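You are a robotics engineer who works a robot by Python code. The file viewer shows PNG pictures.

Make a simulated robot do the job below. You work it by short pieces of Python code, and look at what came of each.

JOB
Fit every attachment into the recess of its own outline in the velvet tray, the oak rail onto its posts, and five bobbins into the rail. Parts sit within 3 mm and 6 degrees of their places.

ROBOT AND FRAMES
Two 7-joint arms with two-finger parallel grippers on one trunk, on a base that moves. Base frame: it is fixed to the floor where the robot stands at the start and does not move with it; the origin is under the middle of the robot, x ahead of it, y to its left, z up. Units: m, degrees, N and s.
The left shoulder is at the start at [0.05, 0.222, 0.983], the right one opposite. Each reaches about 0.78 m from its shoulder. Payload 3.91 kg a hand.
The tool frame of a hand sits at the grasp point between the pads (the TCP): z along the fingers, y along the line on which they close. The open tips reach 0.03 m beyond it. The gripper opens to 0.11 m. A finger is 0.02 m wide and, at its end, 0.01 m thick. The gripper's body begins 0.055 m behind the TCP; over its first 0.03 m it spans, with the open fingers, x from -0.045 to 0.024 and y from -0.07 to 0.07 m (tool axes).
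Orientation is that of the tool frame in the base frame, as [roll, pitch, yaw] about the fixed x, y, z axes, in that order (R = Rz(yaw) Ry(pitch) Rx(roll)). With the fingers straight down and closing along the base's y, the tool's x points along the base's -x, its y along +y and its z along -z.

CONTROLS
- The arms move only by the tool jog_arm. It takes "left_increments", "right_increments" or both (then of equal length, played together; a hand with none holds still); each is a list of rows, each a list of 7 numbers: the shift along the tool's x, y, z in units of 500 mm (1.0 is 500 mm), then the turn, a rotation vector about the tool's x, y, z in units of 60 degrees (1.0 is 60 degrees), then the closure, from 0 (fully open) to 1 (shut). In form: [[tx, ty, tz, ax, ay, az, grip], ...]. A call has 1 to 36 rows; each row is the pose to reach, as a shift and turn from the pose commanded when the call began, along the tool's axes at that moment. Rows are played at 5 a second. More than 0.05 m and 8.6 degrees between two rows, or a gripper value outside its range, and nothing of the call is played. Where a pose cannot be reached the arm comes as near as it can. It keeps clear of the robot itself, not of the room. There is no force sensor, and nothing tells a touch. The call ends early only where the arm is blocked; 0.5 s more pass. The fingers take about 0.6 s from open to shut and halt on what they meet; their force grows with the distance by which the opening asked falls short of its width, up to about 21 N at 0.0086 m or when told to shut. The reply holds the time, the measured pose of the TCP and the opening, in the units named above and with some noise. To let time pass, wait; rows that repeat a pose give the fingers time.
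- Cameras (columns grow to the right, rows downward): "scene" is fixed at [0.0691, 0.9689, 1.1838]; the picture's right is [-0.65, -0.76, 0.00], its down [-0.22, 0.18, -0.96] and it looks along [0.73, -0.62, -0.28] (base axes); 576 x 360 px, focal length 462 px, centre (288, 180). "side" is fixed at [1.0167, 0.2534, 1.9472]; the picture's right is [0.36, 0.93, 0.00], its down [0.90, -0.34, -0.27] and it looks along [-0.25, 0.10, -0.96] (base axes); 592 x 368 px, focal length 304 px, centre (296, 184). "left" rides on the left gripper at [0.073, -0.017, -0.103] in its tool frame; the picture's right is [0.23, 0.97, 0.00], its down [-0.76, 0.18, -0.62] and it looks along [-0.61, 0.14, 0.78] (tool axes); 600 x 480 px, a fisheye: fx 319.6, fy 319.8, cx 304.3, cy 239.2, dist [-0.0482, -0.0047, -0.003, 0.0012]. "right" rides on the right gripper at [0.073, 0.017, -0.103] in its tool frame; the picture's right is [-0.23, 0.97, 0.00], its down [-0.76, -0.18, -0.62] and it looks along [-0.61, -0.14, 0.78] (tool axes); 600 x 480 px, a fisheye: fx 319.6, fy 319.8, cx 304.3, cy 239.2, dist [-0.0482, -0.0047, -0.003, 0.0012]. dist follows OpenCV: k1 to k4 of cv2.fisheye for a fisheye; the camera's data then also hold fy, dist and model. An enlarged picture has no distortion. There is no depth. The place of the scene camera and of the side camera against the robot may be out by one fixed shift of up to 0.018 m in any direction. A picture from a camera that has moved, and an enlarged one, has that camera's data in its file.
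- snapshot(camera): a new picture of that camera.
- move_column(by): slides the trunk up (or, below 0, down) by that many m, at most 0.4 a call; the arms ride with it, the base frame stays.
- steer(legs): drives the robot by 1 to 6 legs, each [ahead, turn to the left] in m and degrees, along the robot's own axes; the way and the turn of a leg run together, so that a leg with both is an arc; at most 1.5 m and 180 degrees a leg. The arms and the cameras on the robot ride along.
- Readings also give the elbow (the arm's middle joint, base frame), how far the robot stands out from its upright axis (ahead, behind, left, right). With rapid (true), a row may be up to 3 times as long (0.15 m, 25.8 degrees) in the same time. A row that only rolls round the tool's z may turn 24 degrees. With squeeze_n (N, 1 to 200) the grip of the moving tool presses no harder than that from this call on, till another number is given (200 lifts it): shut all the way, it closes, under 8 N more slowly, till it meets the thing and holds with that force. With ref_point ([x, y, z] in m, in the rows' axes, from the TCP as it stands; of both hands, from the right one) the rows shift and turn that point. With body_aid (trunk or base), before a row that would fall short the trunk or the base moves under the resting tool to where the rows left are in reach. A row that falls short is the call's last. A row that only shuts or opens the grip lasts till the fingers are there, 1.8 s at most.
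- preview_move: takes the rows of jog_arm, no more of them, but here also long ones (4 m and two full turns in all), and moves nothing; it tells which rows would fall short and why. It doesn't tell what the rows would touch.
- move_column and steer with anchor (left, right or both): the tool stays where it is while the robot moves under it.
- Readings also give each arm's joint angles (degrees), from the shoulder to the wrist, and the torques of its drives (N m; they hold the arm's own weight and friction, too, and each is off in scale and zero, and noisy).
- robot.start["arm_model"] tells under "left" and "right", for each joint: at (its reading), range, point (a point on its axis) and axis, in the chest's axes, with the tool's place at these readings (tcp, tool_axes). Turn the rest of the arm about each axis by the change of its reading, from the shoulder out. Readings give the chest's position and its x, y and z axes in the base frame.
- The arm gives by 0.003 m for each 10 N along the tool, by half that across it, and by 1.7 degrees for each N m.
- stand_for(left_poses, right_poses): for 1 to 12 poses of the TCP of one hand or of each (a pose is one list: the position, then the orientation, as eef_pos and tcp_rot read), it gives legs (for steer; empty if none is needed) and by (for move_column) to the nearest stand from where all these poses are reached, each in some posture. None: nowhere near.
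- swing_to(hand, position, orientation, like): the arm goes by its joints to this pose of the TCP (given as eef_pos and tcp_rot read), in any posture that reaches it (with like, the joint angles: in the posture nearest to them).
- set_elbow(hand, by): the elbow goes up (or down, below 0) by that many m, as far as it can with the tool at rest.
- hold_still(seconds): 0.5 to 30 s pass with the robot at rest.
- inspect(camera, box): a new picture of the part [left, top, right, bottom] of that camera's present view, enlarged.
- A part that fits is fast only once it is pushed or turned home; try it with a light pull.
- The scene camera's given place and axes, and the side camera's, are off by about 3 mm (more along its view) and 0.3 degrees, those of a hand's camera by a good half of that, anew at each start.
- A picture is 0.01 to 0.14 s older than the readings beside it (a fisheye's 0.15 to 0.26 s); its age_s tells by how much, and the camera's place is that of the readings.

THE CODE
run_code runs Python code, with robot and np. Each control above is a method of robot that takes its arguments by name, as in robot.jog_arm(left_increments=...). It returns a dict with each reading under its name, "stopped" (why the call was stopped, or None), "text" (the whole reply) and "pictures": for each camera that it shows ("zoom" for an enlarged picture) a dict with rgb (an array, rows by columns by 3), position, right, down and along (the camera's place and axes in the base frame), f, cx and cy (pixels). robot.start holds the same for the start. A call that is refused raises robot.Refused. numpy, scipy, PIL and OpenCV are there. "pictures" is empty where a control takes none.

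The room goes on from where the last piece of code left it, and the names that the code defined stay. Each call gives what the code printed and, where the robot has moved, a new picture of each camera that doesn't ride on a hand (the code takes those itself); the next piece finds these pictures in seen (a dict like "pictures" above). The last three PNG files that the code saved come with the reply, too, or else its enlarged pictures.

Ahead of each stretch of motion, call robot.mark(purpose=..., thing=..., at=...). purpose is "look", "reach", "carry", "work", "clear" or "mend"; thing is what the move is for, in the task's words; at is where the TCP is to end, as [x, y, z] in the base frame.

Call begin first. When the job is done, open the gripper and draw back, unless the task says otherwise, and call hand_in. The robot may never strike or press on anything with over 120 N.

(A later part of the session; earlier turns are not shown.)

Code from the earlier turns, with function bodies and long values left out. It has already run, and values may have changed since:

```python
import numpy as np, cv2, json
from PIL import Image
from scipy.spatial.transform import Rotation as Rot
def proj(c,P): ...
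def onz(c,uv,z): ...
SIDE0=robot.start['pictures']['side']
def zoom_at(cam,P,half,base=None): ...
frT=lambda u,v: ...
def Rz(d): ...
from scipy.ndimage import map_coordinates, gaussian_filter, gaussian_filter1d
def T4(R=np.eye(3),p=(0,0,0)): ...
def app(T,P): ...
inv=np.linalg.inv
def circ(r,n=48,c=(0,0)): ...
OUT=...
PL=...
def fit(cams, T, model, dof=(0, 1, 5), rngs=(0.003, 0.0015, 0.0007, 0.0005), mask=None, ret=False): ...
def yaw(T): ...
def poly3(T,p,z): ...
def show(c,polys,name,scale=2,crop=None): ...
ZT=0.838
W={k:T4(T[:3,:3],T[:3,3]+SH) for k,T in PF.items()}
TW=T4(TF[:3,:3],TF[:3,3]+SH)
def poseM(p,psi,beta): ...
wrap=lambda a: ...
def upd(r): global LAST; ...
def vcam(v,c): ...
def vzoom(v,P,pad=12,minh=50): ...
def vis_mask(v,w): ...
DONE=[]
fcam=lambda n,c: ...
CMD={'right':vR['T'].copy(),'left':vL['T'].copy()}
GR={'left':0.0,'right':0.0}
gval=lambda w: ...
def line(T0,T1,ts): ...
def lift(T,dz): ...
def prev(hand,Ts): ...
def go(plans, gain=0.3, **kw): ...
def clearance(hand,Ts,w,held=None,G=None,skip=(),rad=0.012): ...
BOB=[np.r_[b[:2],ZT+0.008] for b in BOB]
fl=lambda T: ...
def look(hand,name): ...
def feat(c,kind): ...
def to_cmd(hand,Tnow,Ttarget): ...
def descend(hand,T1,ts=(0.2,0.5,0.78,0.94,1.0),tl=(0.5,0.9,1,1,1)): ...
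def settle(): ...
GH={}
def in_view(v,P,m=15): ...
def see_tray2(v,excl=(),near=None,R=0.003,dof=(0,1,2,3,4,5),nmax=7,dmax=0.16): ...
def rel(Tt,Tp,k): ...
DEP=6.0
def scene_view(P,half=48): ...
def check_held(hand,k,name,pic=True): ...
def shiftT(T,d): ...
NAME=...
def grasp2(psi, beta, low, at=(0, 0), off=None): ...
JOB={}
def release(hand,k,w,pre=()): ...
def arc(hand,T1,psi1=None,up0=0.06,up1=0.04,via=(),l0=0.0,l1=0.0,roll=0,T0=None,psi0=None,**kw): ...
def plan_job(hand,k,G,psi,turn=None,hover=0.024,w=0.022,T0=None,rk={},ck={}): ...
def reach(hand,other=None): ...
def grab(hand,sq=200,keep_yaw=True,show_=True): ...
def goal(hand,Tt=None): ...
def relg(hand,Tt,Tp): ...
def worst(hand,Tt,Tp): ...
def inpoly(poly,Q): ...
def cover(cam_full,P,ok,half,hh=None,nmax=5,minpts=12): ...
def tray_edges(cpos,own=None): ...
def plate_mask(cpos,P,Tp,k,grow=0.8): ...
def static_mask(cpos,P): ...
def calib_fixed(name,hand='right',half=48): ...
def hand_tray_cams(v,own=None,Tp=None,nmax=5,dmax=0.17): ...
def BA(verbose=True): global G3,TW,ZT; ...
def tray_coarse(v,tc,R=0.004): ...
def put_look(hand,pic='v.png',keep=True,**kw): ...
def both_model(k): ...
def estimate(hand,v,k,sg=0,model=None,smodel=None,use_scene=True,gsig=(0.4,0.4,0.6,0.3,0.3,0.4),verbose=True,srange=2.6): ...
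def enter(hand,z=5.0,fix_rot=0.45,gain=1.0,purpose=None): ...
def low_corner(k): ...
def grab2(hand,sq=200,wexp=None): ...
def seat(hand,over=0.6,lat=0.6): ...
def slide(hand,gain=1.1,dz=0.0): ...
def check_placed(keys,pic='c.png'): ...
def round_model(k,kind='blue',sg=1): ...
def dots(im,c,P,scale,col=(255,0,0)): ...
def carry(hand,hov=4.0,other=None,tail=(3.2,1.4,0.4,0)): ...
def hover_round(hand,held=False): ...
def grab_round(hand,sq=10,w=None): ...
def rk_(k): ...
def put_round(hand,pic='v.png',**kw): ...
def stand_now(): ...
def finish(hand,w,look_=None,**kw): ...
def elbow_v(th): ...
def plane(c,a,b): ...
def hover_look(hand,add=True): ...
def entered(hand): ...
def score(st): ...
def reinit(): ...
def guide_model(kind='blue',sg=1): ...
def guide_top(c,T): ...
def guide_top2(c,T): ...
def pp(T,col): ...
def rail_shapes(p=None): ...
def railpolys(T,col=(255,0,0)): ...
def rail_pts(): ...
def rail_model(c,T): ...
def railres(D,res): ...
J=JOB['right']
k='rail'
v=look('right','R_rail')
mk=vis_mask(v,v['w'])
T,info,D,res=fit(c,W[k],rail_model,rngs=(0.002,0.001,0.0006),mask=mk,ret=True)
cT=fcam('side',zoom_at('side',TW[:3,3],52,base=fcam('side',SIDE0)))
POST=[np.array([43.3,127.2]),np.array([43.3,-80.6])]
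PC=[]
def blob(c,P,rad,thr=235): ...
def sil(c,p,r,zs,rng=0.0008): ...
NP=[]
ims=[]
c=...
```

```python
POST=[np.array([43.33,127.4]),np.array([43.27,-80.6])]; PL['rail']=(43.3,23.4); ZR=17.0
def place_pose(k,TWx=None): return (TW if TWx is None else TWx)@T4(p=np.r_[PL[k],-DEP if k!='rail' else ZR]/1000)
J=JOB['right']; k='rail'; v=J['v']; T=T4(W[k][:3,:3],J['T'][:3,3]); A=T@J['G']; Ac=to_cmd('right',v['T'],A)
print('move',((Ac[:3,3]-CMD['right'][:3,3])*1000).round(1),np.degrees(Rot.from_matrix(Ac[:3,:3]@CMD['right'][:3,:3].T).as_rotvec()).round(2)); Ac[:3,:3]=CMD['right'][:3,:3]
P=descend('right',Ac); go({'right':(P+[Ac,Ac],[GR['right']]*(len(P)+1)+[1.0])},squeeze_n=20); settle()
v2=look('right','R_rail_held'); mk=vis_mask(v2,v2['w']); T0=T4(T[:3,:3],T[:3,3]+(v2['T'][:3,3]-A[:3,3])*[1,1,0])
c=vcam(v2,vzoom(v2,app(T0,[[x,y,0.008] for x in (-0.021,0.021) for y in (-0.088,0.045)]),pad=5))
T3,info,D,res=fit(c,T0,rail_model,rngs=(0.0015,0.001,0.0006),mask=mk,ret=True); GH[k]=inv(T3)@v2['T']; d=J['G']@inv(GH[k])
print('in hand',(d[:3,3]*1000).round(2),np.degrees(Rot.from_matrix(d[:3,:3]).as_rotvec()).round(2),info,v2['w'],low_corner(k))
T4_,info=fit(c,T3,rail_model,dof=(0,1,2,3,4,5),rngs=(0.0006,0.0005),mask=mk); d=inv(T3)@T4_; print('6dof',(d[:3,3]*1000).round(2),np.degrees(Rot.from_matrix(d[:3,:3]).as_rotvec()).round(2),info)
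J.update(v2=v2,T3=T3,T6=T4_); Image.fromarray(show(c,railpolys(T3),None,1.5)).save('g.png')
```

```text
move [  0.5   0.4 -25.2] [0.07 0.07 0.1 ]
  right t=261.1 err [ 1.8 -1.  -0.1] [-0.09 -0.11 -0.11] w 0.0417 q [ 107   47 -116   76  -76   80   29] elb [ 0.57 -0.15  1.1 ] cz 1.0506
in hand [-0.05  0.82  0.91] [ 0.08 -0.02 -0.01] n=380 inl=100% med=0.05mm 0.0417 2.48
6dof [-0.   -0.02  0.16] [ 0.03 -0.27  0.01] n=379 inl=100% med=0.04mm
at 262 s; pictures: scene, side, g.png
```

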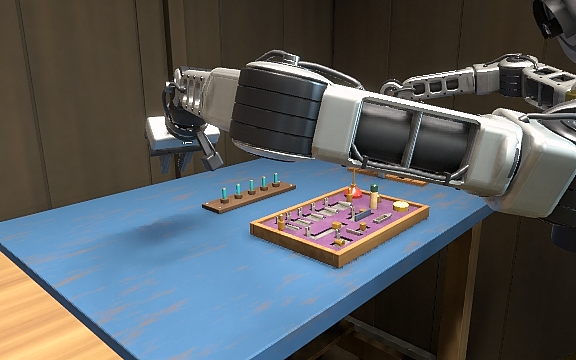

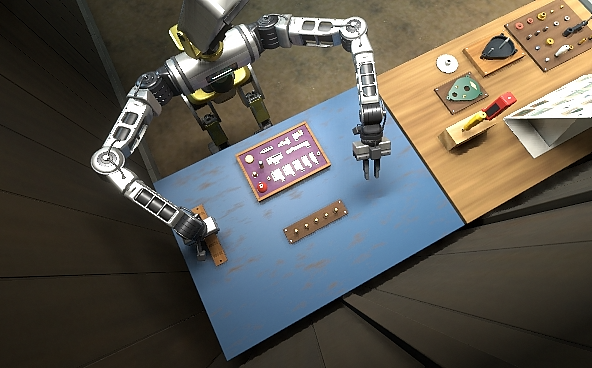

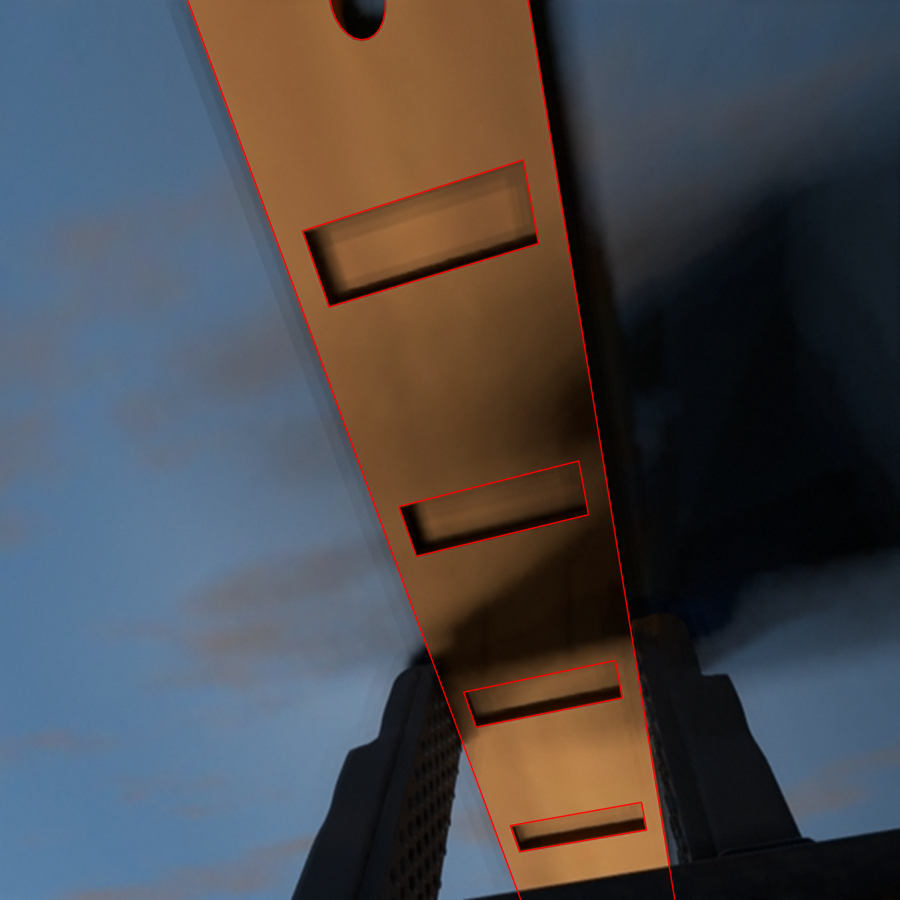

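```python
J['ck']=dict(l0=0.03,up0=0.12,l1=0.06,up1=0.015)
B=goal('right')@GH['rail']; P=arc('right',lift(B,0.023),J['psi']+J['turn'],dec=2.4,**J['ck'])
Pd=[x for a,b in zip([CMD['right']]+P[:-1],P) for x in line(a,b,(0.33,0.67,1))]
cl=clearance('right',Pd,0.042,'rail',GH['rail'],rad=0.012); print(len(P),cl)
assert min(cl[6:-9])>18
carry('right',hov=11)
```

```text
16 [4, 8, 13, 24, 35, 46, 56, 66, 76, 82, 89, 95, 99, 104, 108, 111, 114, 116, 118, 120, 97, 98, 59, 37, 37, 37, 38, 79, 38, 39, 38, 38, 38, 37, 36, 35, 34, 73, 72, 63, 54, 46, 37, 28, 19, 16, 13, 10]
  right t=265.8 err [ 0.8  0.3 -0.7] [-0.29  0.09 -0.17] w 0.0417 q [ 105   -2 -100   66  -72   87  -20] elb [0.6  0.1  1.13] cz 1.0526
at 266 s; pictures: scene, side
```

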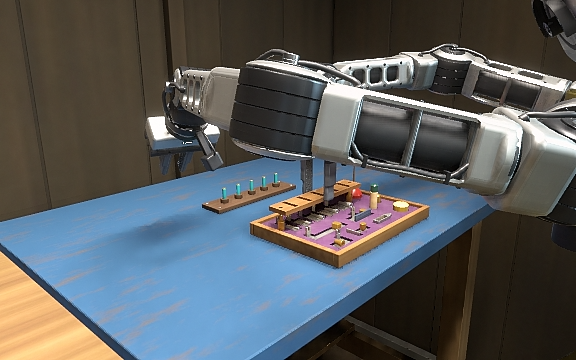

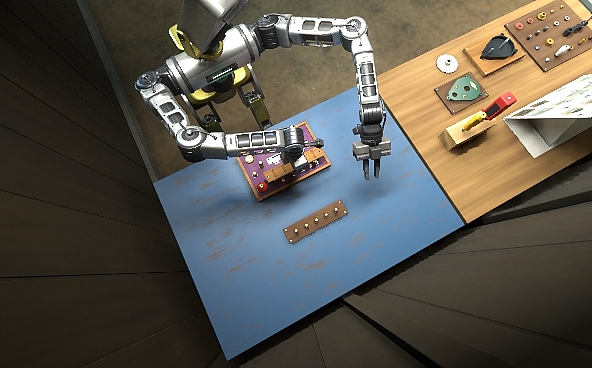

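```python
def rail_model3(c,T):
    P,N,I=rail_pts(); o=app(inv(T),c['position'])[0]*1000
    Q=np.c_[P,np.full(len(P),8)]; NN=np.c_[N,np.zeros(len(N))]; sg=np.where(I==0,0,1)
    face=(I==0)&(np.sum((o[:2]-P)*N,1)/np.linalg.norm(o-Q,axis=1)>0.3)
    return np.vstack([Q,np.c_[P,np.zeros(len(P))][face]])/1000,np.vstack([NN,NN[face]]),'red',np.r_[sg,np.zeros(face.sum())]
def rail_look(T0,hand=None,pic='v.png',rngs=(0.0012,0.0008,0.0006,0.0005)):
    cams=[]
    for y in (-0.085,0.085):
        Pw=app(T0,[0,y,0.004])[0]; cams+=[fcam('side',zoom_at('side',Pw,30,base=fcam('side',SIDE0))),scene_view(Pw)]
    if hand: v=look(hand,'R_rail_put'); mk=vis_mask(v,v['w'])
    else: v=None; mk=None
    T,info,D,res=fit(cams,T0,rail_model3,dof=(0,1,2,3,4,5),rngs=rngs,mask=mk,ret=True)
    g=place_pose('rail'); H=app(inv(g),app(T,[[0,-0.104,0],[0,0.104,0]]))*1000; H=H[np.argsort(-H[:,1])]-[[0,104,0],[0,-104,0]]
    d=inv(g)@T; d=d@T4(Rz(180)) if d[0,0]<0 else d; rv=np.degrees(Rot.from_matrix(d[:3,:3]).as_rotvec())
    print(info,[len(x[1]) for x in D],'left hole',H[0].round(2),'right hole',H[1].round(2),'rot',rv.round(2))
    ims=[]
    for c,y in zip(cams,(-1,-1,1,1)):
        pol=railpolys(T)+[(poly3(T,OUT['rail'],0),(255,255,0))]+[(poly3(TW,circ(3,24,p),28),(0,255,255)) for p in POST]; s=4 if c['position'][2]>1.5 else 2.4
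        u,w_=(proj(c,app(T,[0,y*0.09,0.0]))[0]*s).astype(int); ims.append(np.pad(show(c,pol,None,s),((400,400),(400,400),(0,0)))[w_+150:w_+650,u:u+800])
    if pic: Image.fromarray(np.vstack([np.hstack(ims[:2]),np.hstack(ims[2:])])).save(pic)
    return T,H,rv,v
v=look('right','tmp'); T0=v['T']@inv(GH['rail']); print(relg('right',TW,T0))
Tp,H,rv,v=rail_look(T0,'right')
```

```text
(array([ 0.82, -0.38, 16.74]), array([-0.23,  0.13, -0.21]))
n=1477 inl=89% med=0.07mm [186, 503, 259, 529] left hole [ 1.87 -0.58 16.68] right hole [ 0.89 -0.58 17.43] rot [-0.21 -0.14 -0.27]
at 266 s; pictures: v.png
```

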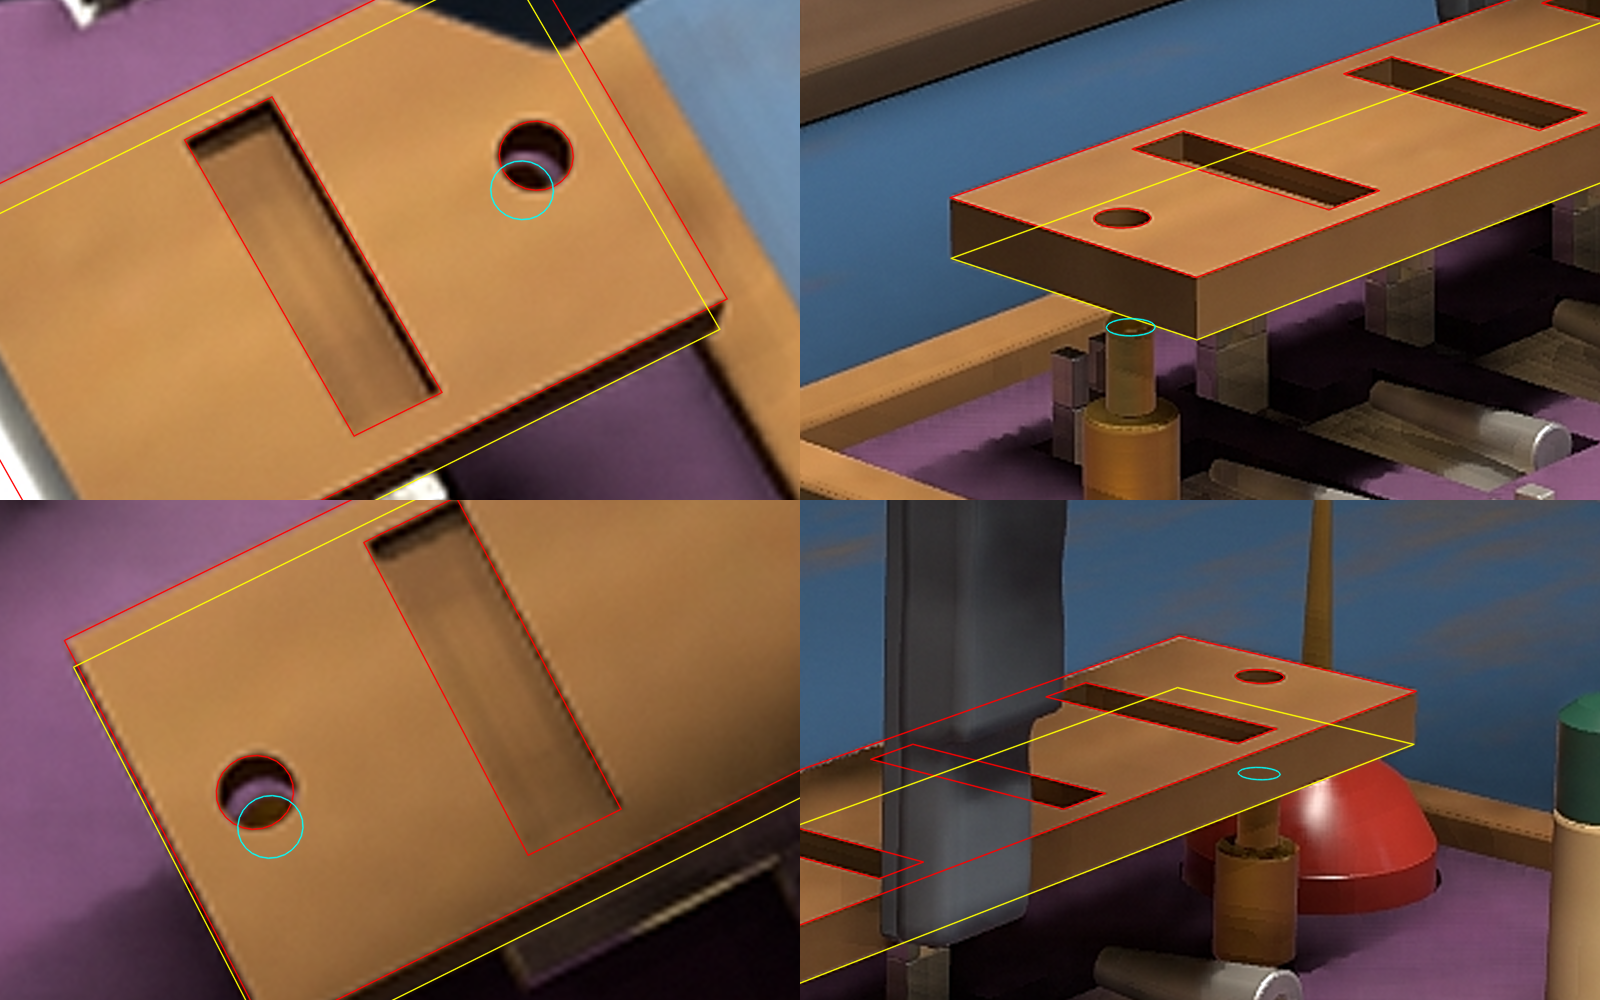

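```python
def rail_move(Tp,z,gain=1.0,rg=1.0,ts=(0.25,0.6,0.88,1),tl=(0.6,1,1,1),tilt=False):
    g=lift(goal('right'),z/1000); rv=Rot.from_matrix(g[:3,:3]@Tp[:3,:3].T).as_rotvec()*rg
    if not tilt: rv[:2]=0
    d=(g[:3,3]-Tp[:3,3])*[gain,gain,1]; Tc=T4(Rot.from_rotvec(rv).as_matrix()@CMD['right'][:3,:3],CMD['right'][:3,3]+d); print('move',(d*1000).round(2),np.degrees(rv).round(2))
    P=descend('right',Tc,ts,tl); go({'right':(P,[1.0]*len(P))}); settle()
    return T4(Rot.from_rotvec(rv).as_matrix()@Tp[:3,:3],Tp[:3,3]+d)
T0=rail_move(Tp,12.2,gain=1.05)
Tp,H,rv,v=rail_look(T0,'right',rngs=(0.0016,0.001,0.0006,0.0005)); print(LAST['right_joint torques'])
```

```text
move [-1.51  0.43 -4.85] [0.   0.   0.27]
  right t=267.3 err [ 0.2 -0.5  1.2] [-0.08  0.01 -0.24] w 0.0417 q [ 105   -2 -100   67  -72   86  -20] elb [0.6  0.1  1.13] cz 1.0526
n=1486 inl=90% med=0.07mm [183, 506, 256, 541] left hole [-0.8  -0.42 12.02] right hole [-0.42 -0.42 12.33] rot [-0.09 -0.17  0.1 ]
[13.91, 1.69, 5.17, -3.34, 0.14, 0.09, -0.18]
at 268 s; pictures: scene, side, v.png
```

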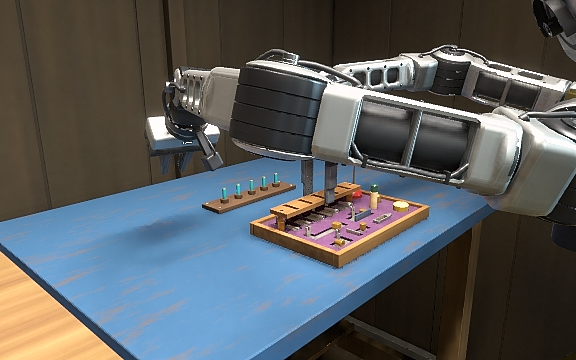

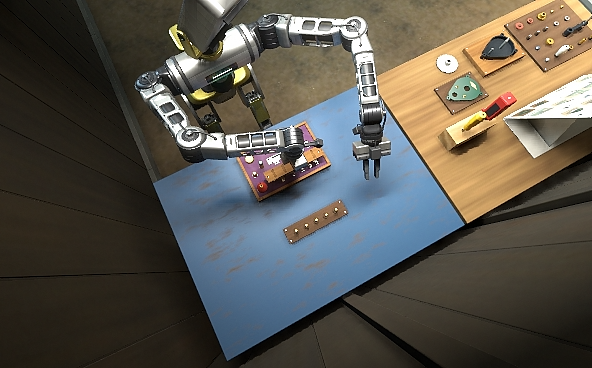

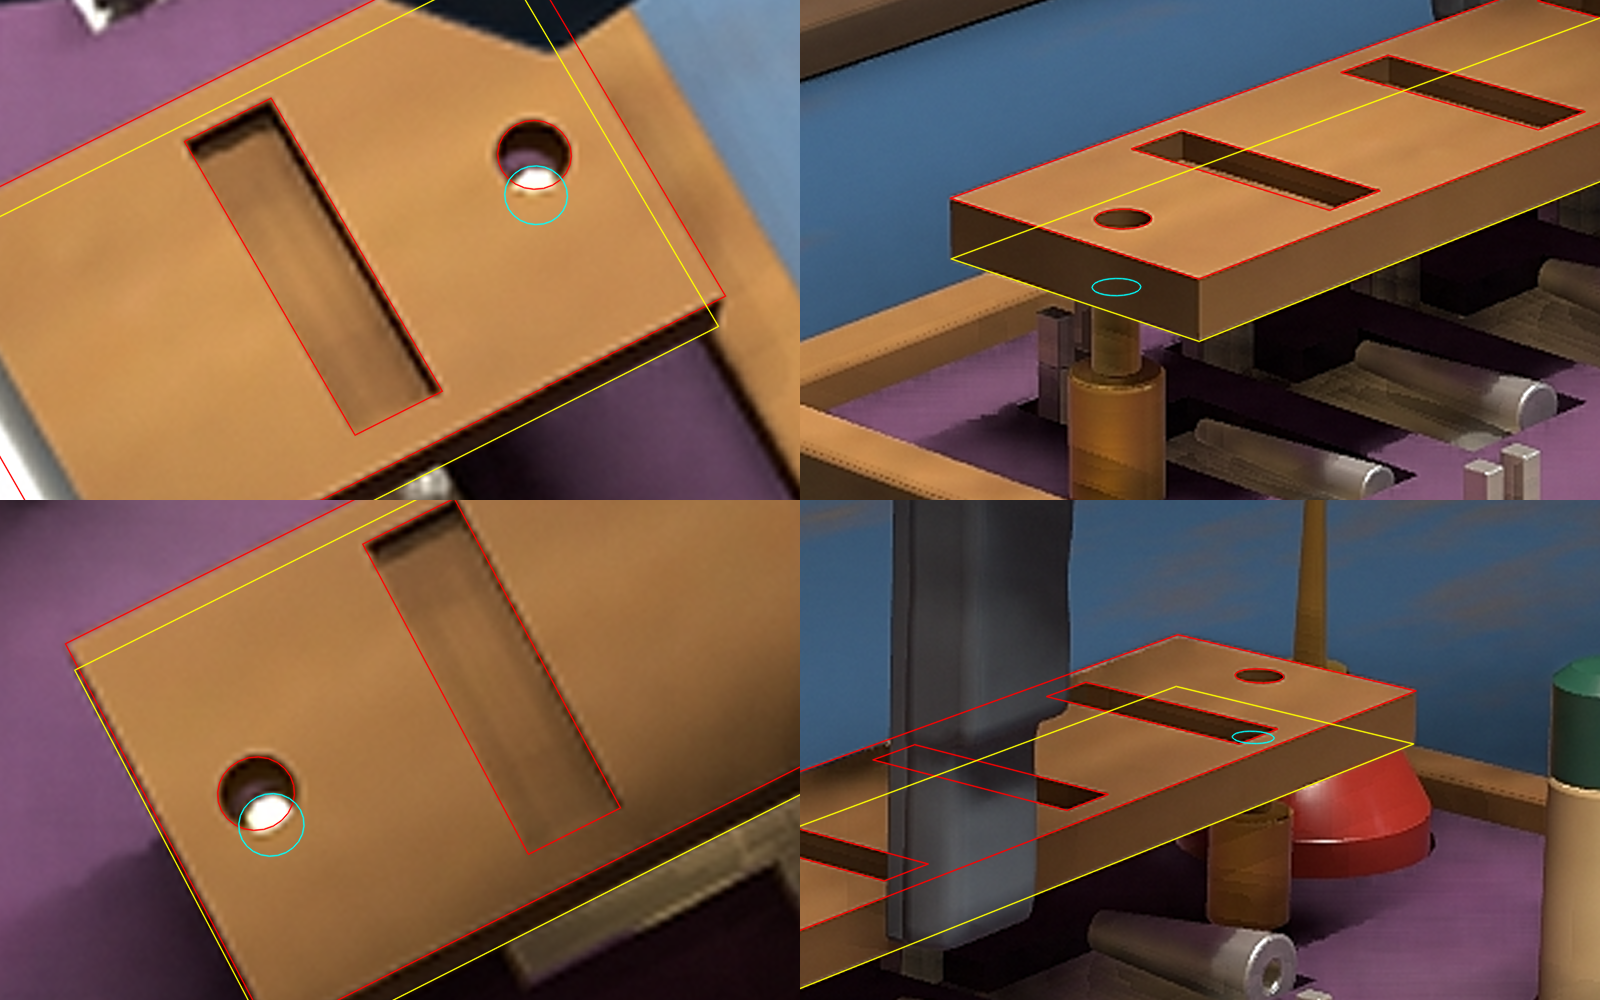

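```python
robot.mark(purpose='work',thing=NAME['rail'],at=fl(goal('right')@GH['rail']))
T0=rail_move(Tp,-0.3,gain=0.85,rg=0,ts=(0.1,0.3,0.6,0.85,1),tl=(0.8,1,1,1,1))
Tp,H,rv,v=rail_look(goal('right'),'right',rngs=(0.0016,0.001,0.0006,0.0005)); print(LAST['right_joint torques'])
```

```text
move [  0.48   0.41 -12.47] [ 0.  0. -0.]
  right t=269.1 err [ 0.8 -0.9  0.1] [-0.19  0.1  -0.14] w 0.0417 q [ 104   -2 -101   66  -73   85  -20] elb [0.6  0.1  1.12] cz 1.0526
n=1463 inl=87% med=0.07mm [184, 502, 257, 520] left hole [-0.27  0.37  0.05] right hole [0.5  0.37 0.12] rot [-0.02 -0.13  0.21]
[14.17, 1.15, 5.41, -3.24, 0.09, -0.03, -0.08]
at 270 s; pictures: scene, side, v.png
```

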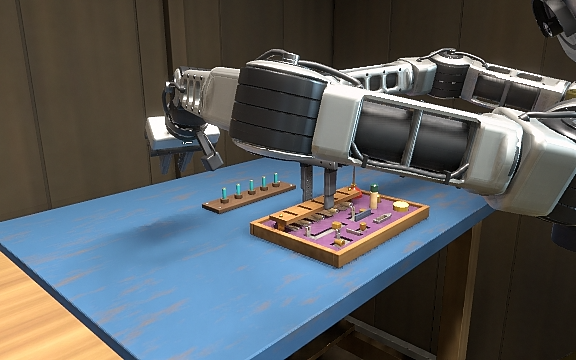

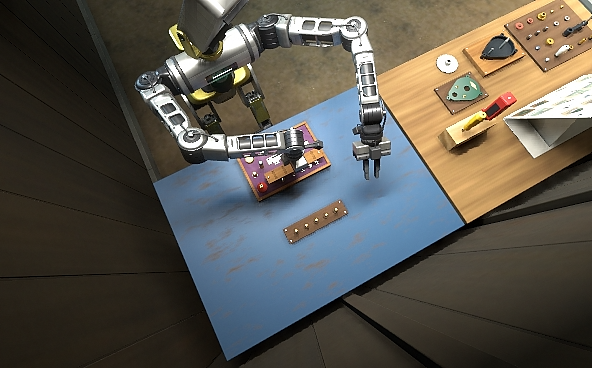

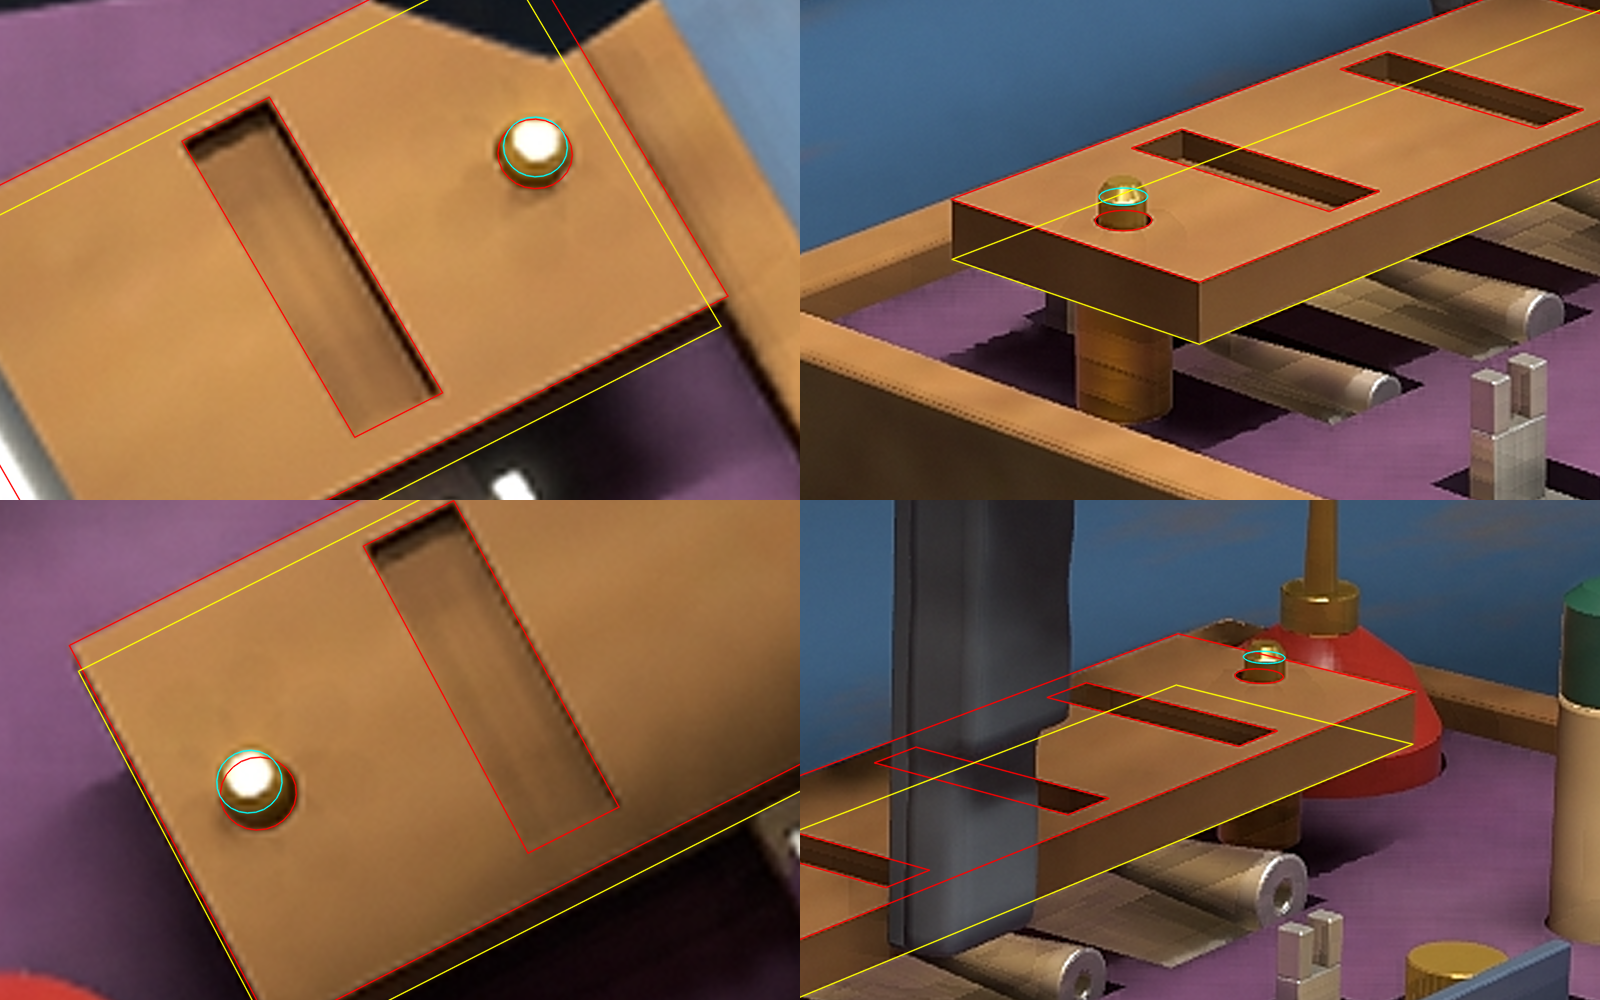

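```python
C0=CMD['right'].copy(); Tc=lift(C0,-0.0028); robot.mark(purpose='work',thing=NAME['rail'],at=fl(Tc))
go({'right':(line(C0,Tc,(0.5,1)),[1.0]*2)}); settle()
Tp,H,rv,v=rail_look(Tp,'right',pic=None); print(LAST['right_joint torques'], (inv(Tp)@v['T'])[:3,3]*1000-GH['rail'][:3,3]*1000)
```

```text
right t=270.2 err [ 0.8 -0.6  2.9] [-0.19  0.1  -0.14] w 0.0417 q [ 104   -3 -101   66  -73   85  -20] elb [0.6  0.1  1.12] cz 1.0527
n=1466 inl=86% med=0.07mm [189, 500, 258, 519] left hole [-0.15  0.57  0.02] right hole [0.57 0.58 0.1 ] rot [-0.02 -0.09  0.2 ]
[11.89, 1.14, 3.98, -3.15, -0.14, -0.64, -0.12] [-0.0348  0.4678 -0.2073]
at 271 s; pictures: scene, side, 1101_zoom.png, 1102_zoom.png, 1103_zoom.png
```

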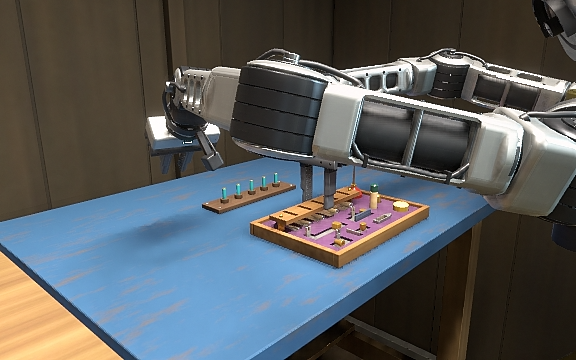

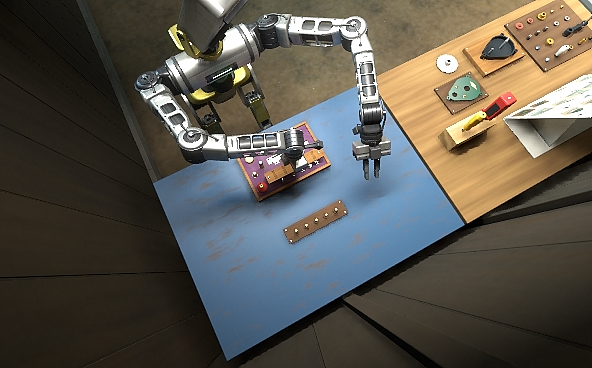

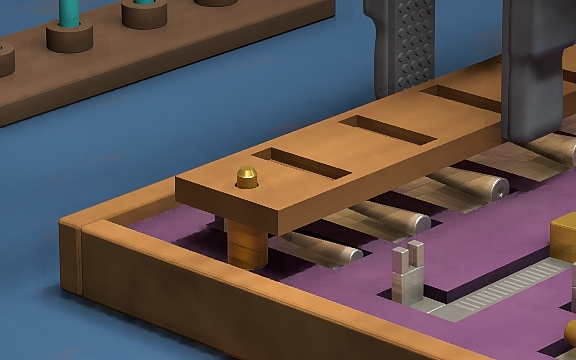

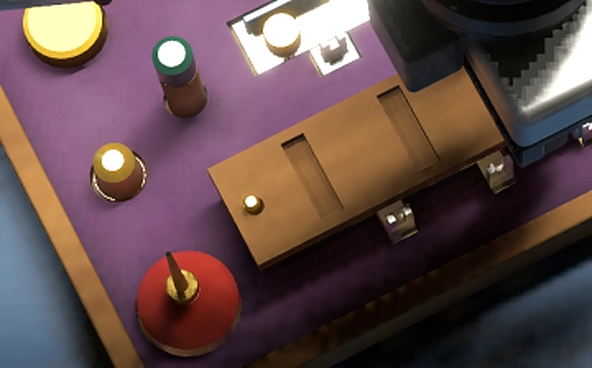

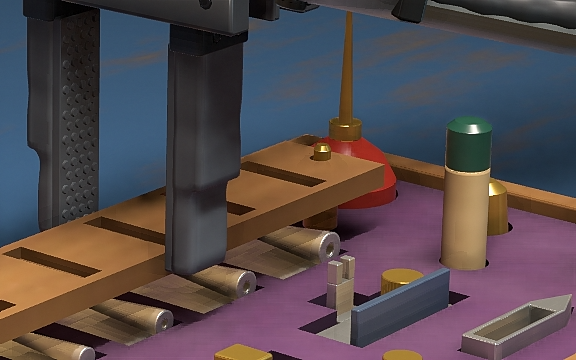

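```python
Tc=lift(C0,0.0022); go({'right':(line(CMD['right'],Tc,(0.5,0.85,1)),[1.0]*3)}); settle()
Tq,H,rv,v=rail_look(lift(Tp,0.0007),'right',rngs=(0.0016,0.001,0.0006,0.0005)); print(LAST['right_joint torques'])
```

```text
right t=271.6 err [ 0.2  0.  -0.7] [-0.29  0.09 -0.04] w 0.0417 q [ 104   -2 -101   66  -73   85  -20] elb [0.6  0.1  1.12] cz 1.0525
n=1520 inl=85% med=0.08mm [217, 492, 293, 518] left hole [-0.28  0.66  1.82] right hole [0.55 0.66 2.16] rot [-0.09 -0.12  0.23]
[14.09, 1.82, 5.17, -3.46, 0.07, -0.07, -0.1]
at 272 s; pictures: scene, side, v.png
```

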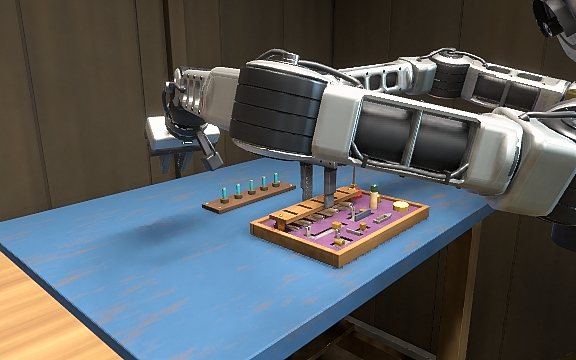

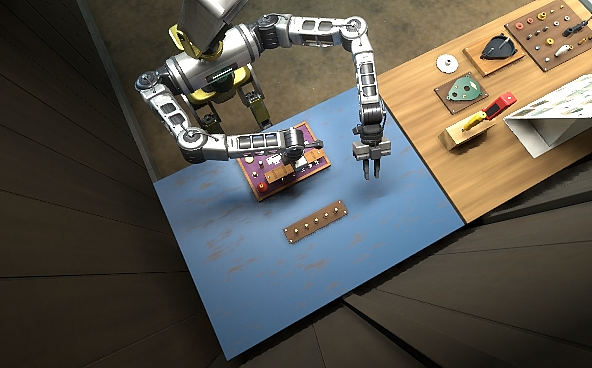

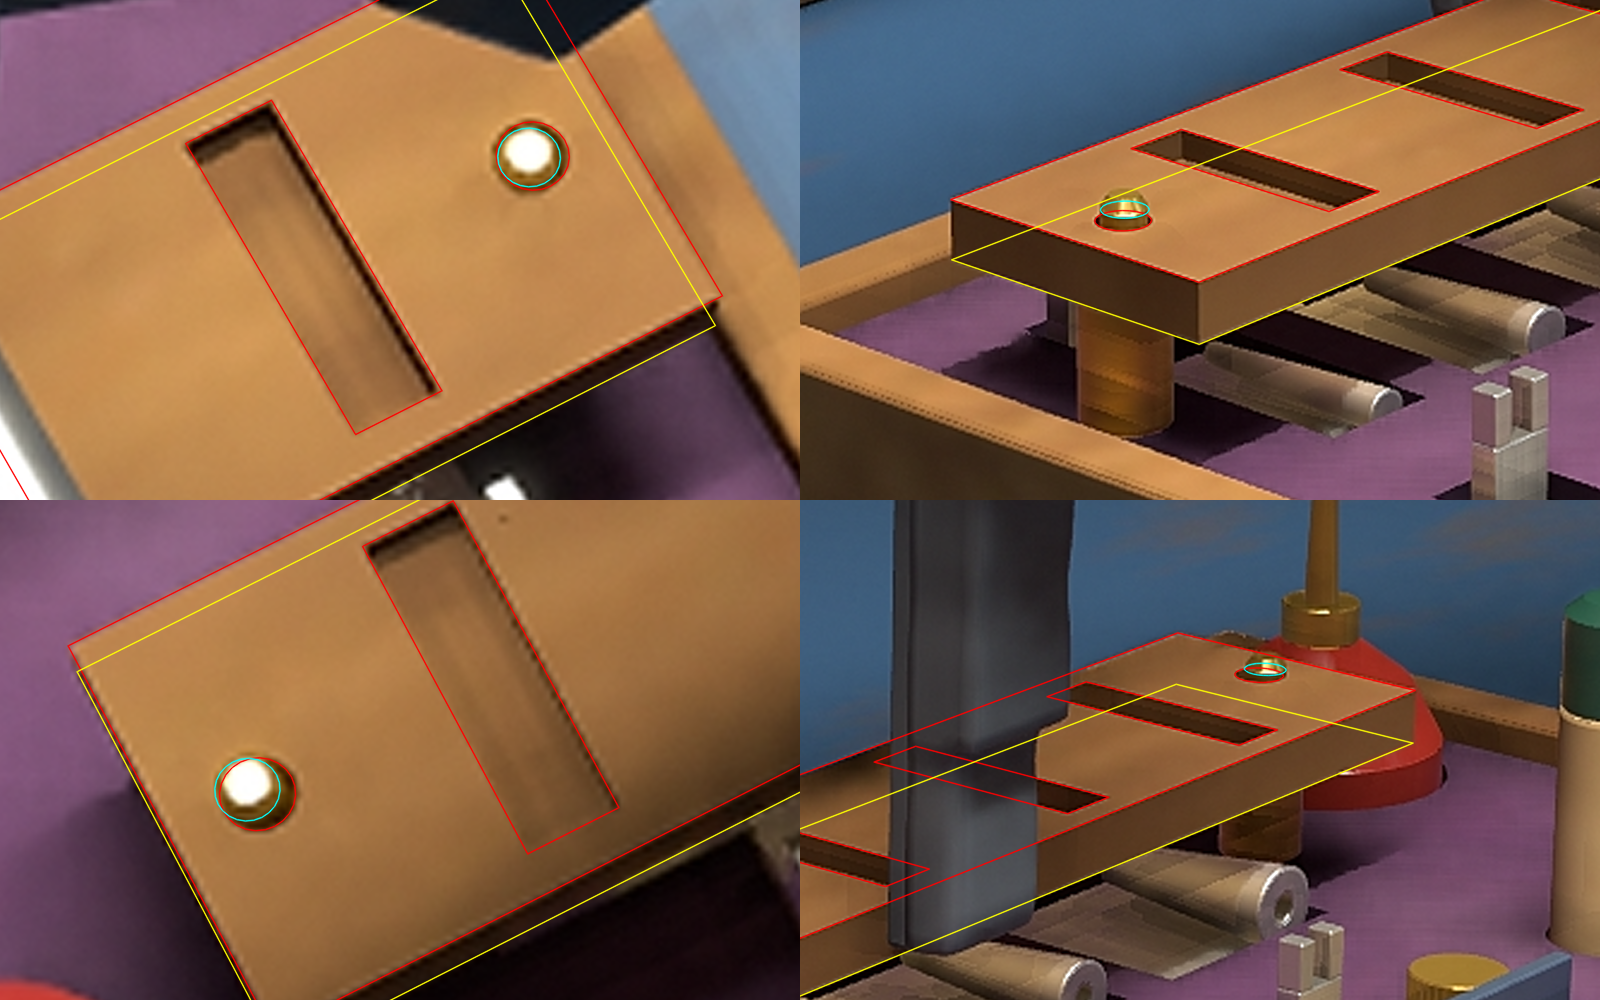

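```python
Tc=shiftT(C0,(-0.1,-0.4,-6.5)); go({'right':(line(CMD['right'],Tc,(0.25,0.5,0.8,1)),[1.0]*4)}); settle()
Tq,H,rv,v=rail_look(Tp,'right'); print(LAST['right_joint torques'],(inv(Tq)@v['T'])[:3,3]*1000-GH['rail'][:3,3]*1000)
```

```text
right t=273.1 err [0.4 0.1 6.6] [-0.27 -0.11  0.06] w 0.0417 q [ 103   -3 -101   66  -73   85  -20] elb [0.6  0.1  1.12] cz 1.0519
n=1465 inl=85% med=0.07mm [189, 500, 256, 520] left hole [-0.19  0.64  0.02] right hole [0.55 0.64 0.1 ] rot [-0.02 -0.27  0.2 ]
[8.43, 0.67, 1.95, -2.23, 0.06, -0.36, -0.11] [0.0529 0.5008 0.1848]
at 274 s; pictures: scene, side, v.png
```

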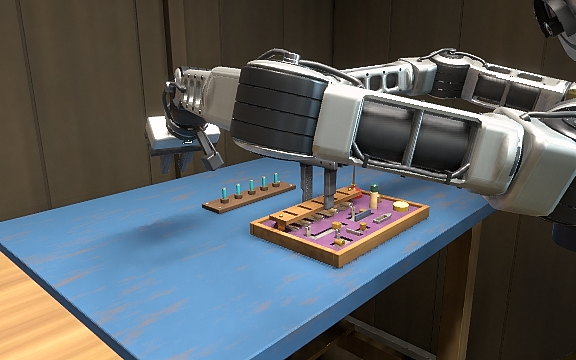

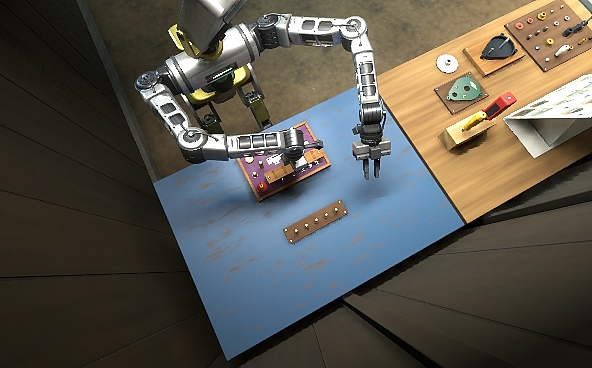

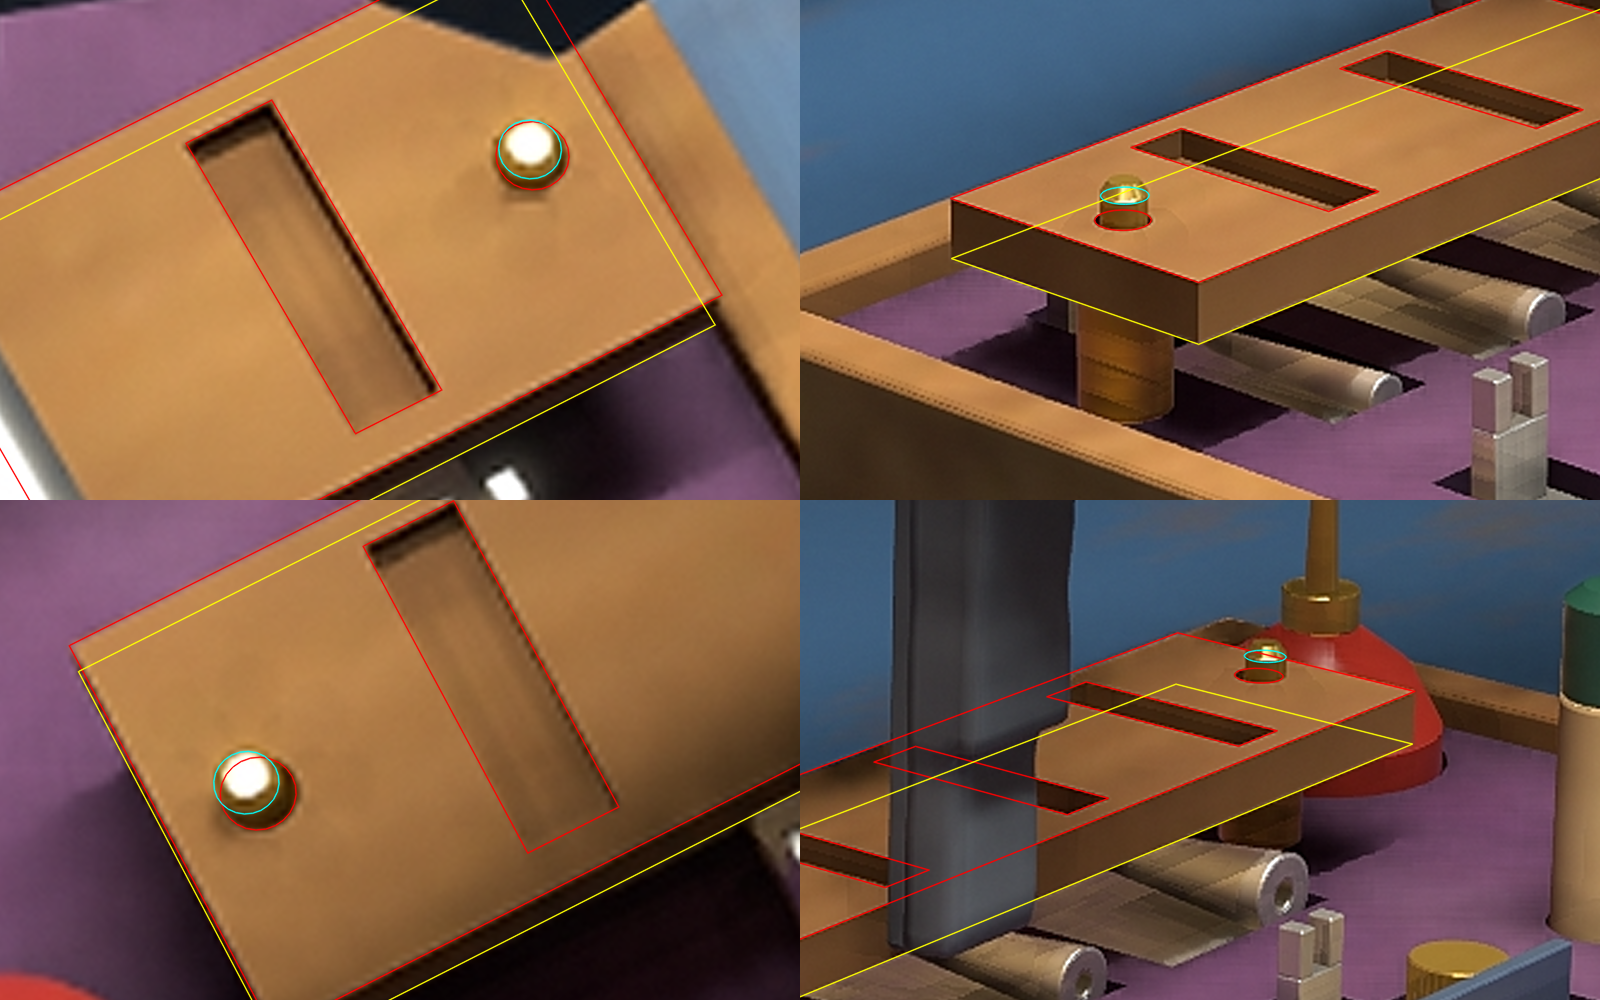

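```python
C1=shiftT(C0,(-0.1,-0.4,-1.0))
WR=poseM(np.r_[frT(0.19,0.13),0.995],-95,0)
robot.mark(purpose='clear',thing=NAME['rail'],at=fl(WR))
go({'right':(line(CMD['right'],C1,(0.6,1))+[C1],[1.0,1.0,gval(0.053)])})
W['rail']=Tq.copy(); DONE.append('rail')
P=arc('right',WR,-95,l0=0.03,up0=0.10,up1=0.01,l1=0)
Pd=[x for a,b in zip([CMD['right']]+P[:-1],P) for x in line(a,b,(0.5,1))]; cl=clearance('right',Pd,0.053,rad=0.012); print(len(P),cl,prev('right',P))
assert min(cl[4:])>20
go({'right':(P,[GR['right']]*len(P))}); settle()
Tq,H,rv,_=rail_look(Tq,None); W['rail']=Tq.copy()
```

```text
right t=274.5 err [0.1 1.2 0.4] [-0.28 -0.01  0.06] w 0.0526 q [ 103   -2 -101   66  -73   85  -20] elb [0.6  0.1  1.12] cz 1.0537
13 [-1, 5, 22, 38, 51, 64, 71, 78, 81, 85, 42, 44, 89, 111, 136, 137, 136, 136, 134, 133, 132, 130, 128, 126, 125, 124] every row is in reach
  right t=277.6 err [ 1.1 -0.6 -1.9] [-0.12 -0.19  0.  ] w 0.0526 q [ 117   57 -102   96  -74  100  -36] elb [ 0.52 -0.19  1.13] cz 1.0533
n=2373 inl=90% med=0.06mm [510, 669, 487, 707] left hole [-0.19  0.64  0.03] right hole [0.55 0.64 0.1 ] rot [-0.02 -0.07  0.2 ]
at 278 s; pictures: scene, side, v.png
```

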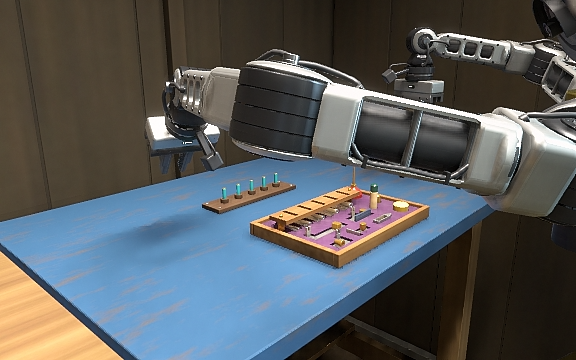

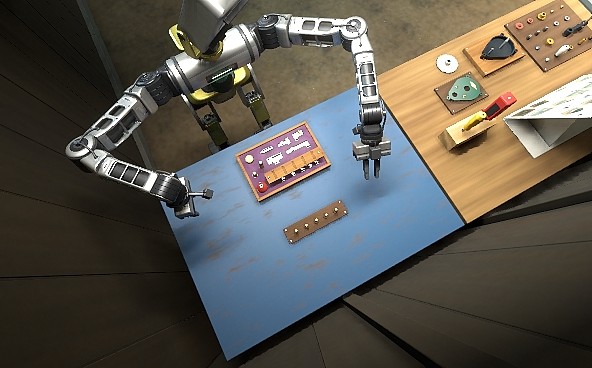

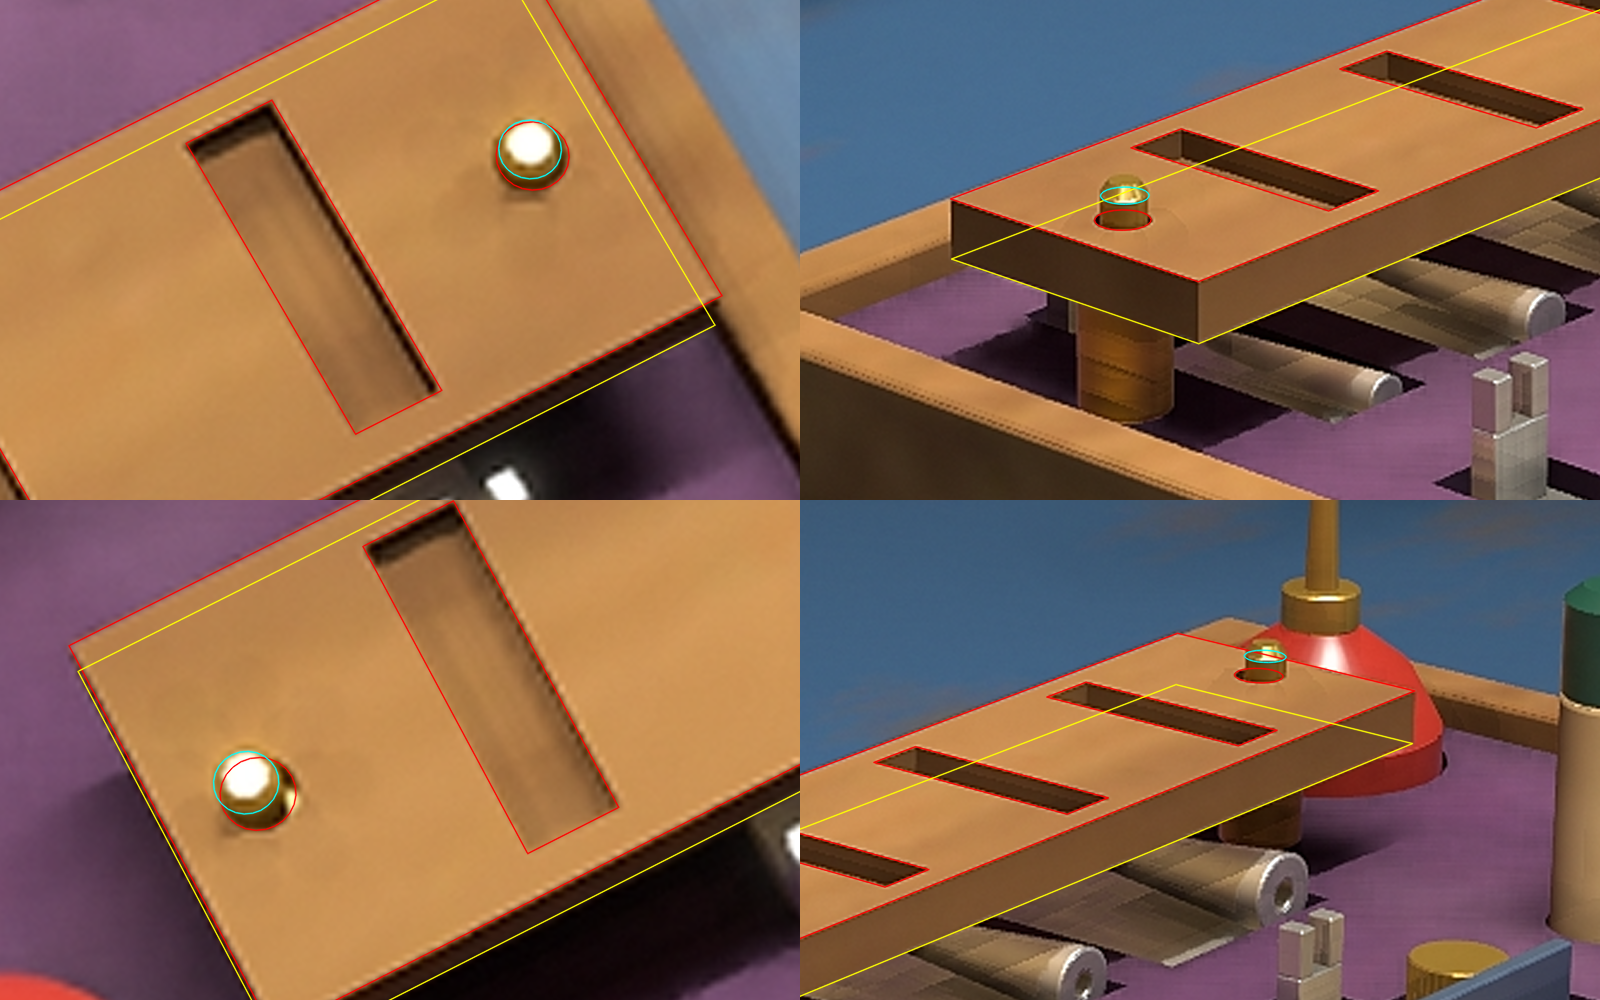

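```python
ims=[];ims2=[];BC=[]
for b in BOB:
    cs=scene_view(b+[0,0,0.016]); c1=fcam('side',zoom_at('side',b+[0,0,0.02],30,base=fcam('side',SIDE0))); BC.append((c1,cs)); Tb=T4(p=b)
    pol=[(poly3(Tb,circ(4.1),32),(255,0,0)),(poly3(Tb,circ(9),8),(0,255,0)),(poly3(Tb,circ(4.1),8),(255,0,0))]
    u,w_=(proj(cs,b+[0,0,0.016])[0]*5).astype(int); ims.append(np.vstack([np.pad(show(cs,q,None,5),((400,400),(400,400),(0,0)))[w_+150:w_+650,u+240:u+560] for q in (pol,[])]))
    u,w_=(proj(c1,b+[0,0,0.02])[0]*5).astype(int); ims2.append(np.vstack([np.pad(show(c1,q,None,5),((400,400),(400,400),(0,0)))[w_+240:w_+560,u+240:u+560] for q in (pol,[])]))
Image.fromarray(np.hstack(ims)).save('b1.png'); Image.fromarray(np.hstack(ims2)).save('b2.png'); print(np.array(BOB).round(4), ZT)
cs=scene_view(app(W['rail'],[0,-0.08,0.008])[0],half=48); u,w_=(proj(cs,app(W['rail'],[0,-0.08,0.008]))[0]*6).astype(int)
g=dict(cs); g['rgb']=np.clip((cs['rgb']/255.)**0.55*255,0,255).astype(np.uint8)
Image.fromarray(np.vstack([show(g,q,None,6)[w_-150:w_+150,u-400:u+400] for q in ([],[(poly3(W['rail'],rail_shapes()[1][0],z),col) for z,col in ((8,(255,0,0)),(4,(0,255,0)))])])).save('s.png')
```

```text
[[0.8929 0.4574 0.8475]
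 [0.8977 0.4177 0.8475]
 [0.9025 0.3778 0.8475]
 [0.9073 0.3382 0.8475]
 [0.9121 0.2985 0.8475]] 0.8399011085617416
at 278 s; pictures: b1.png, b2.png, s.png
```

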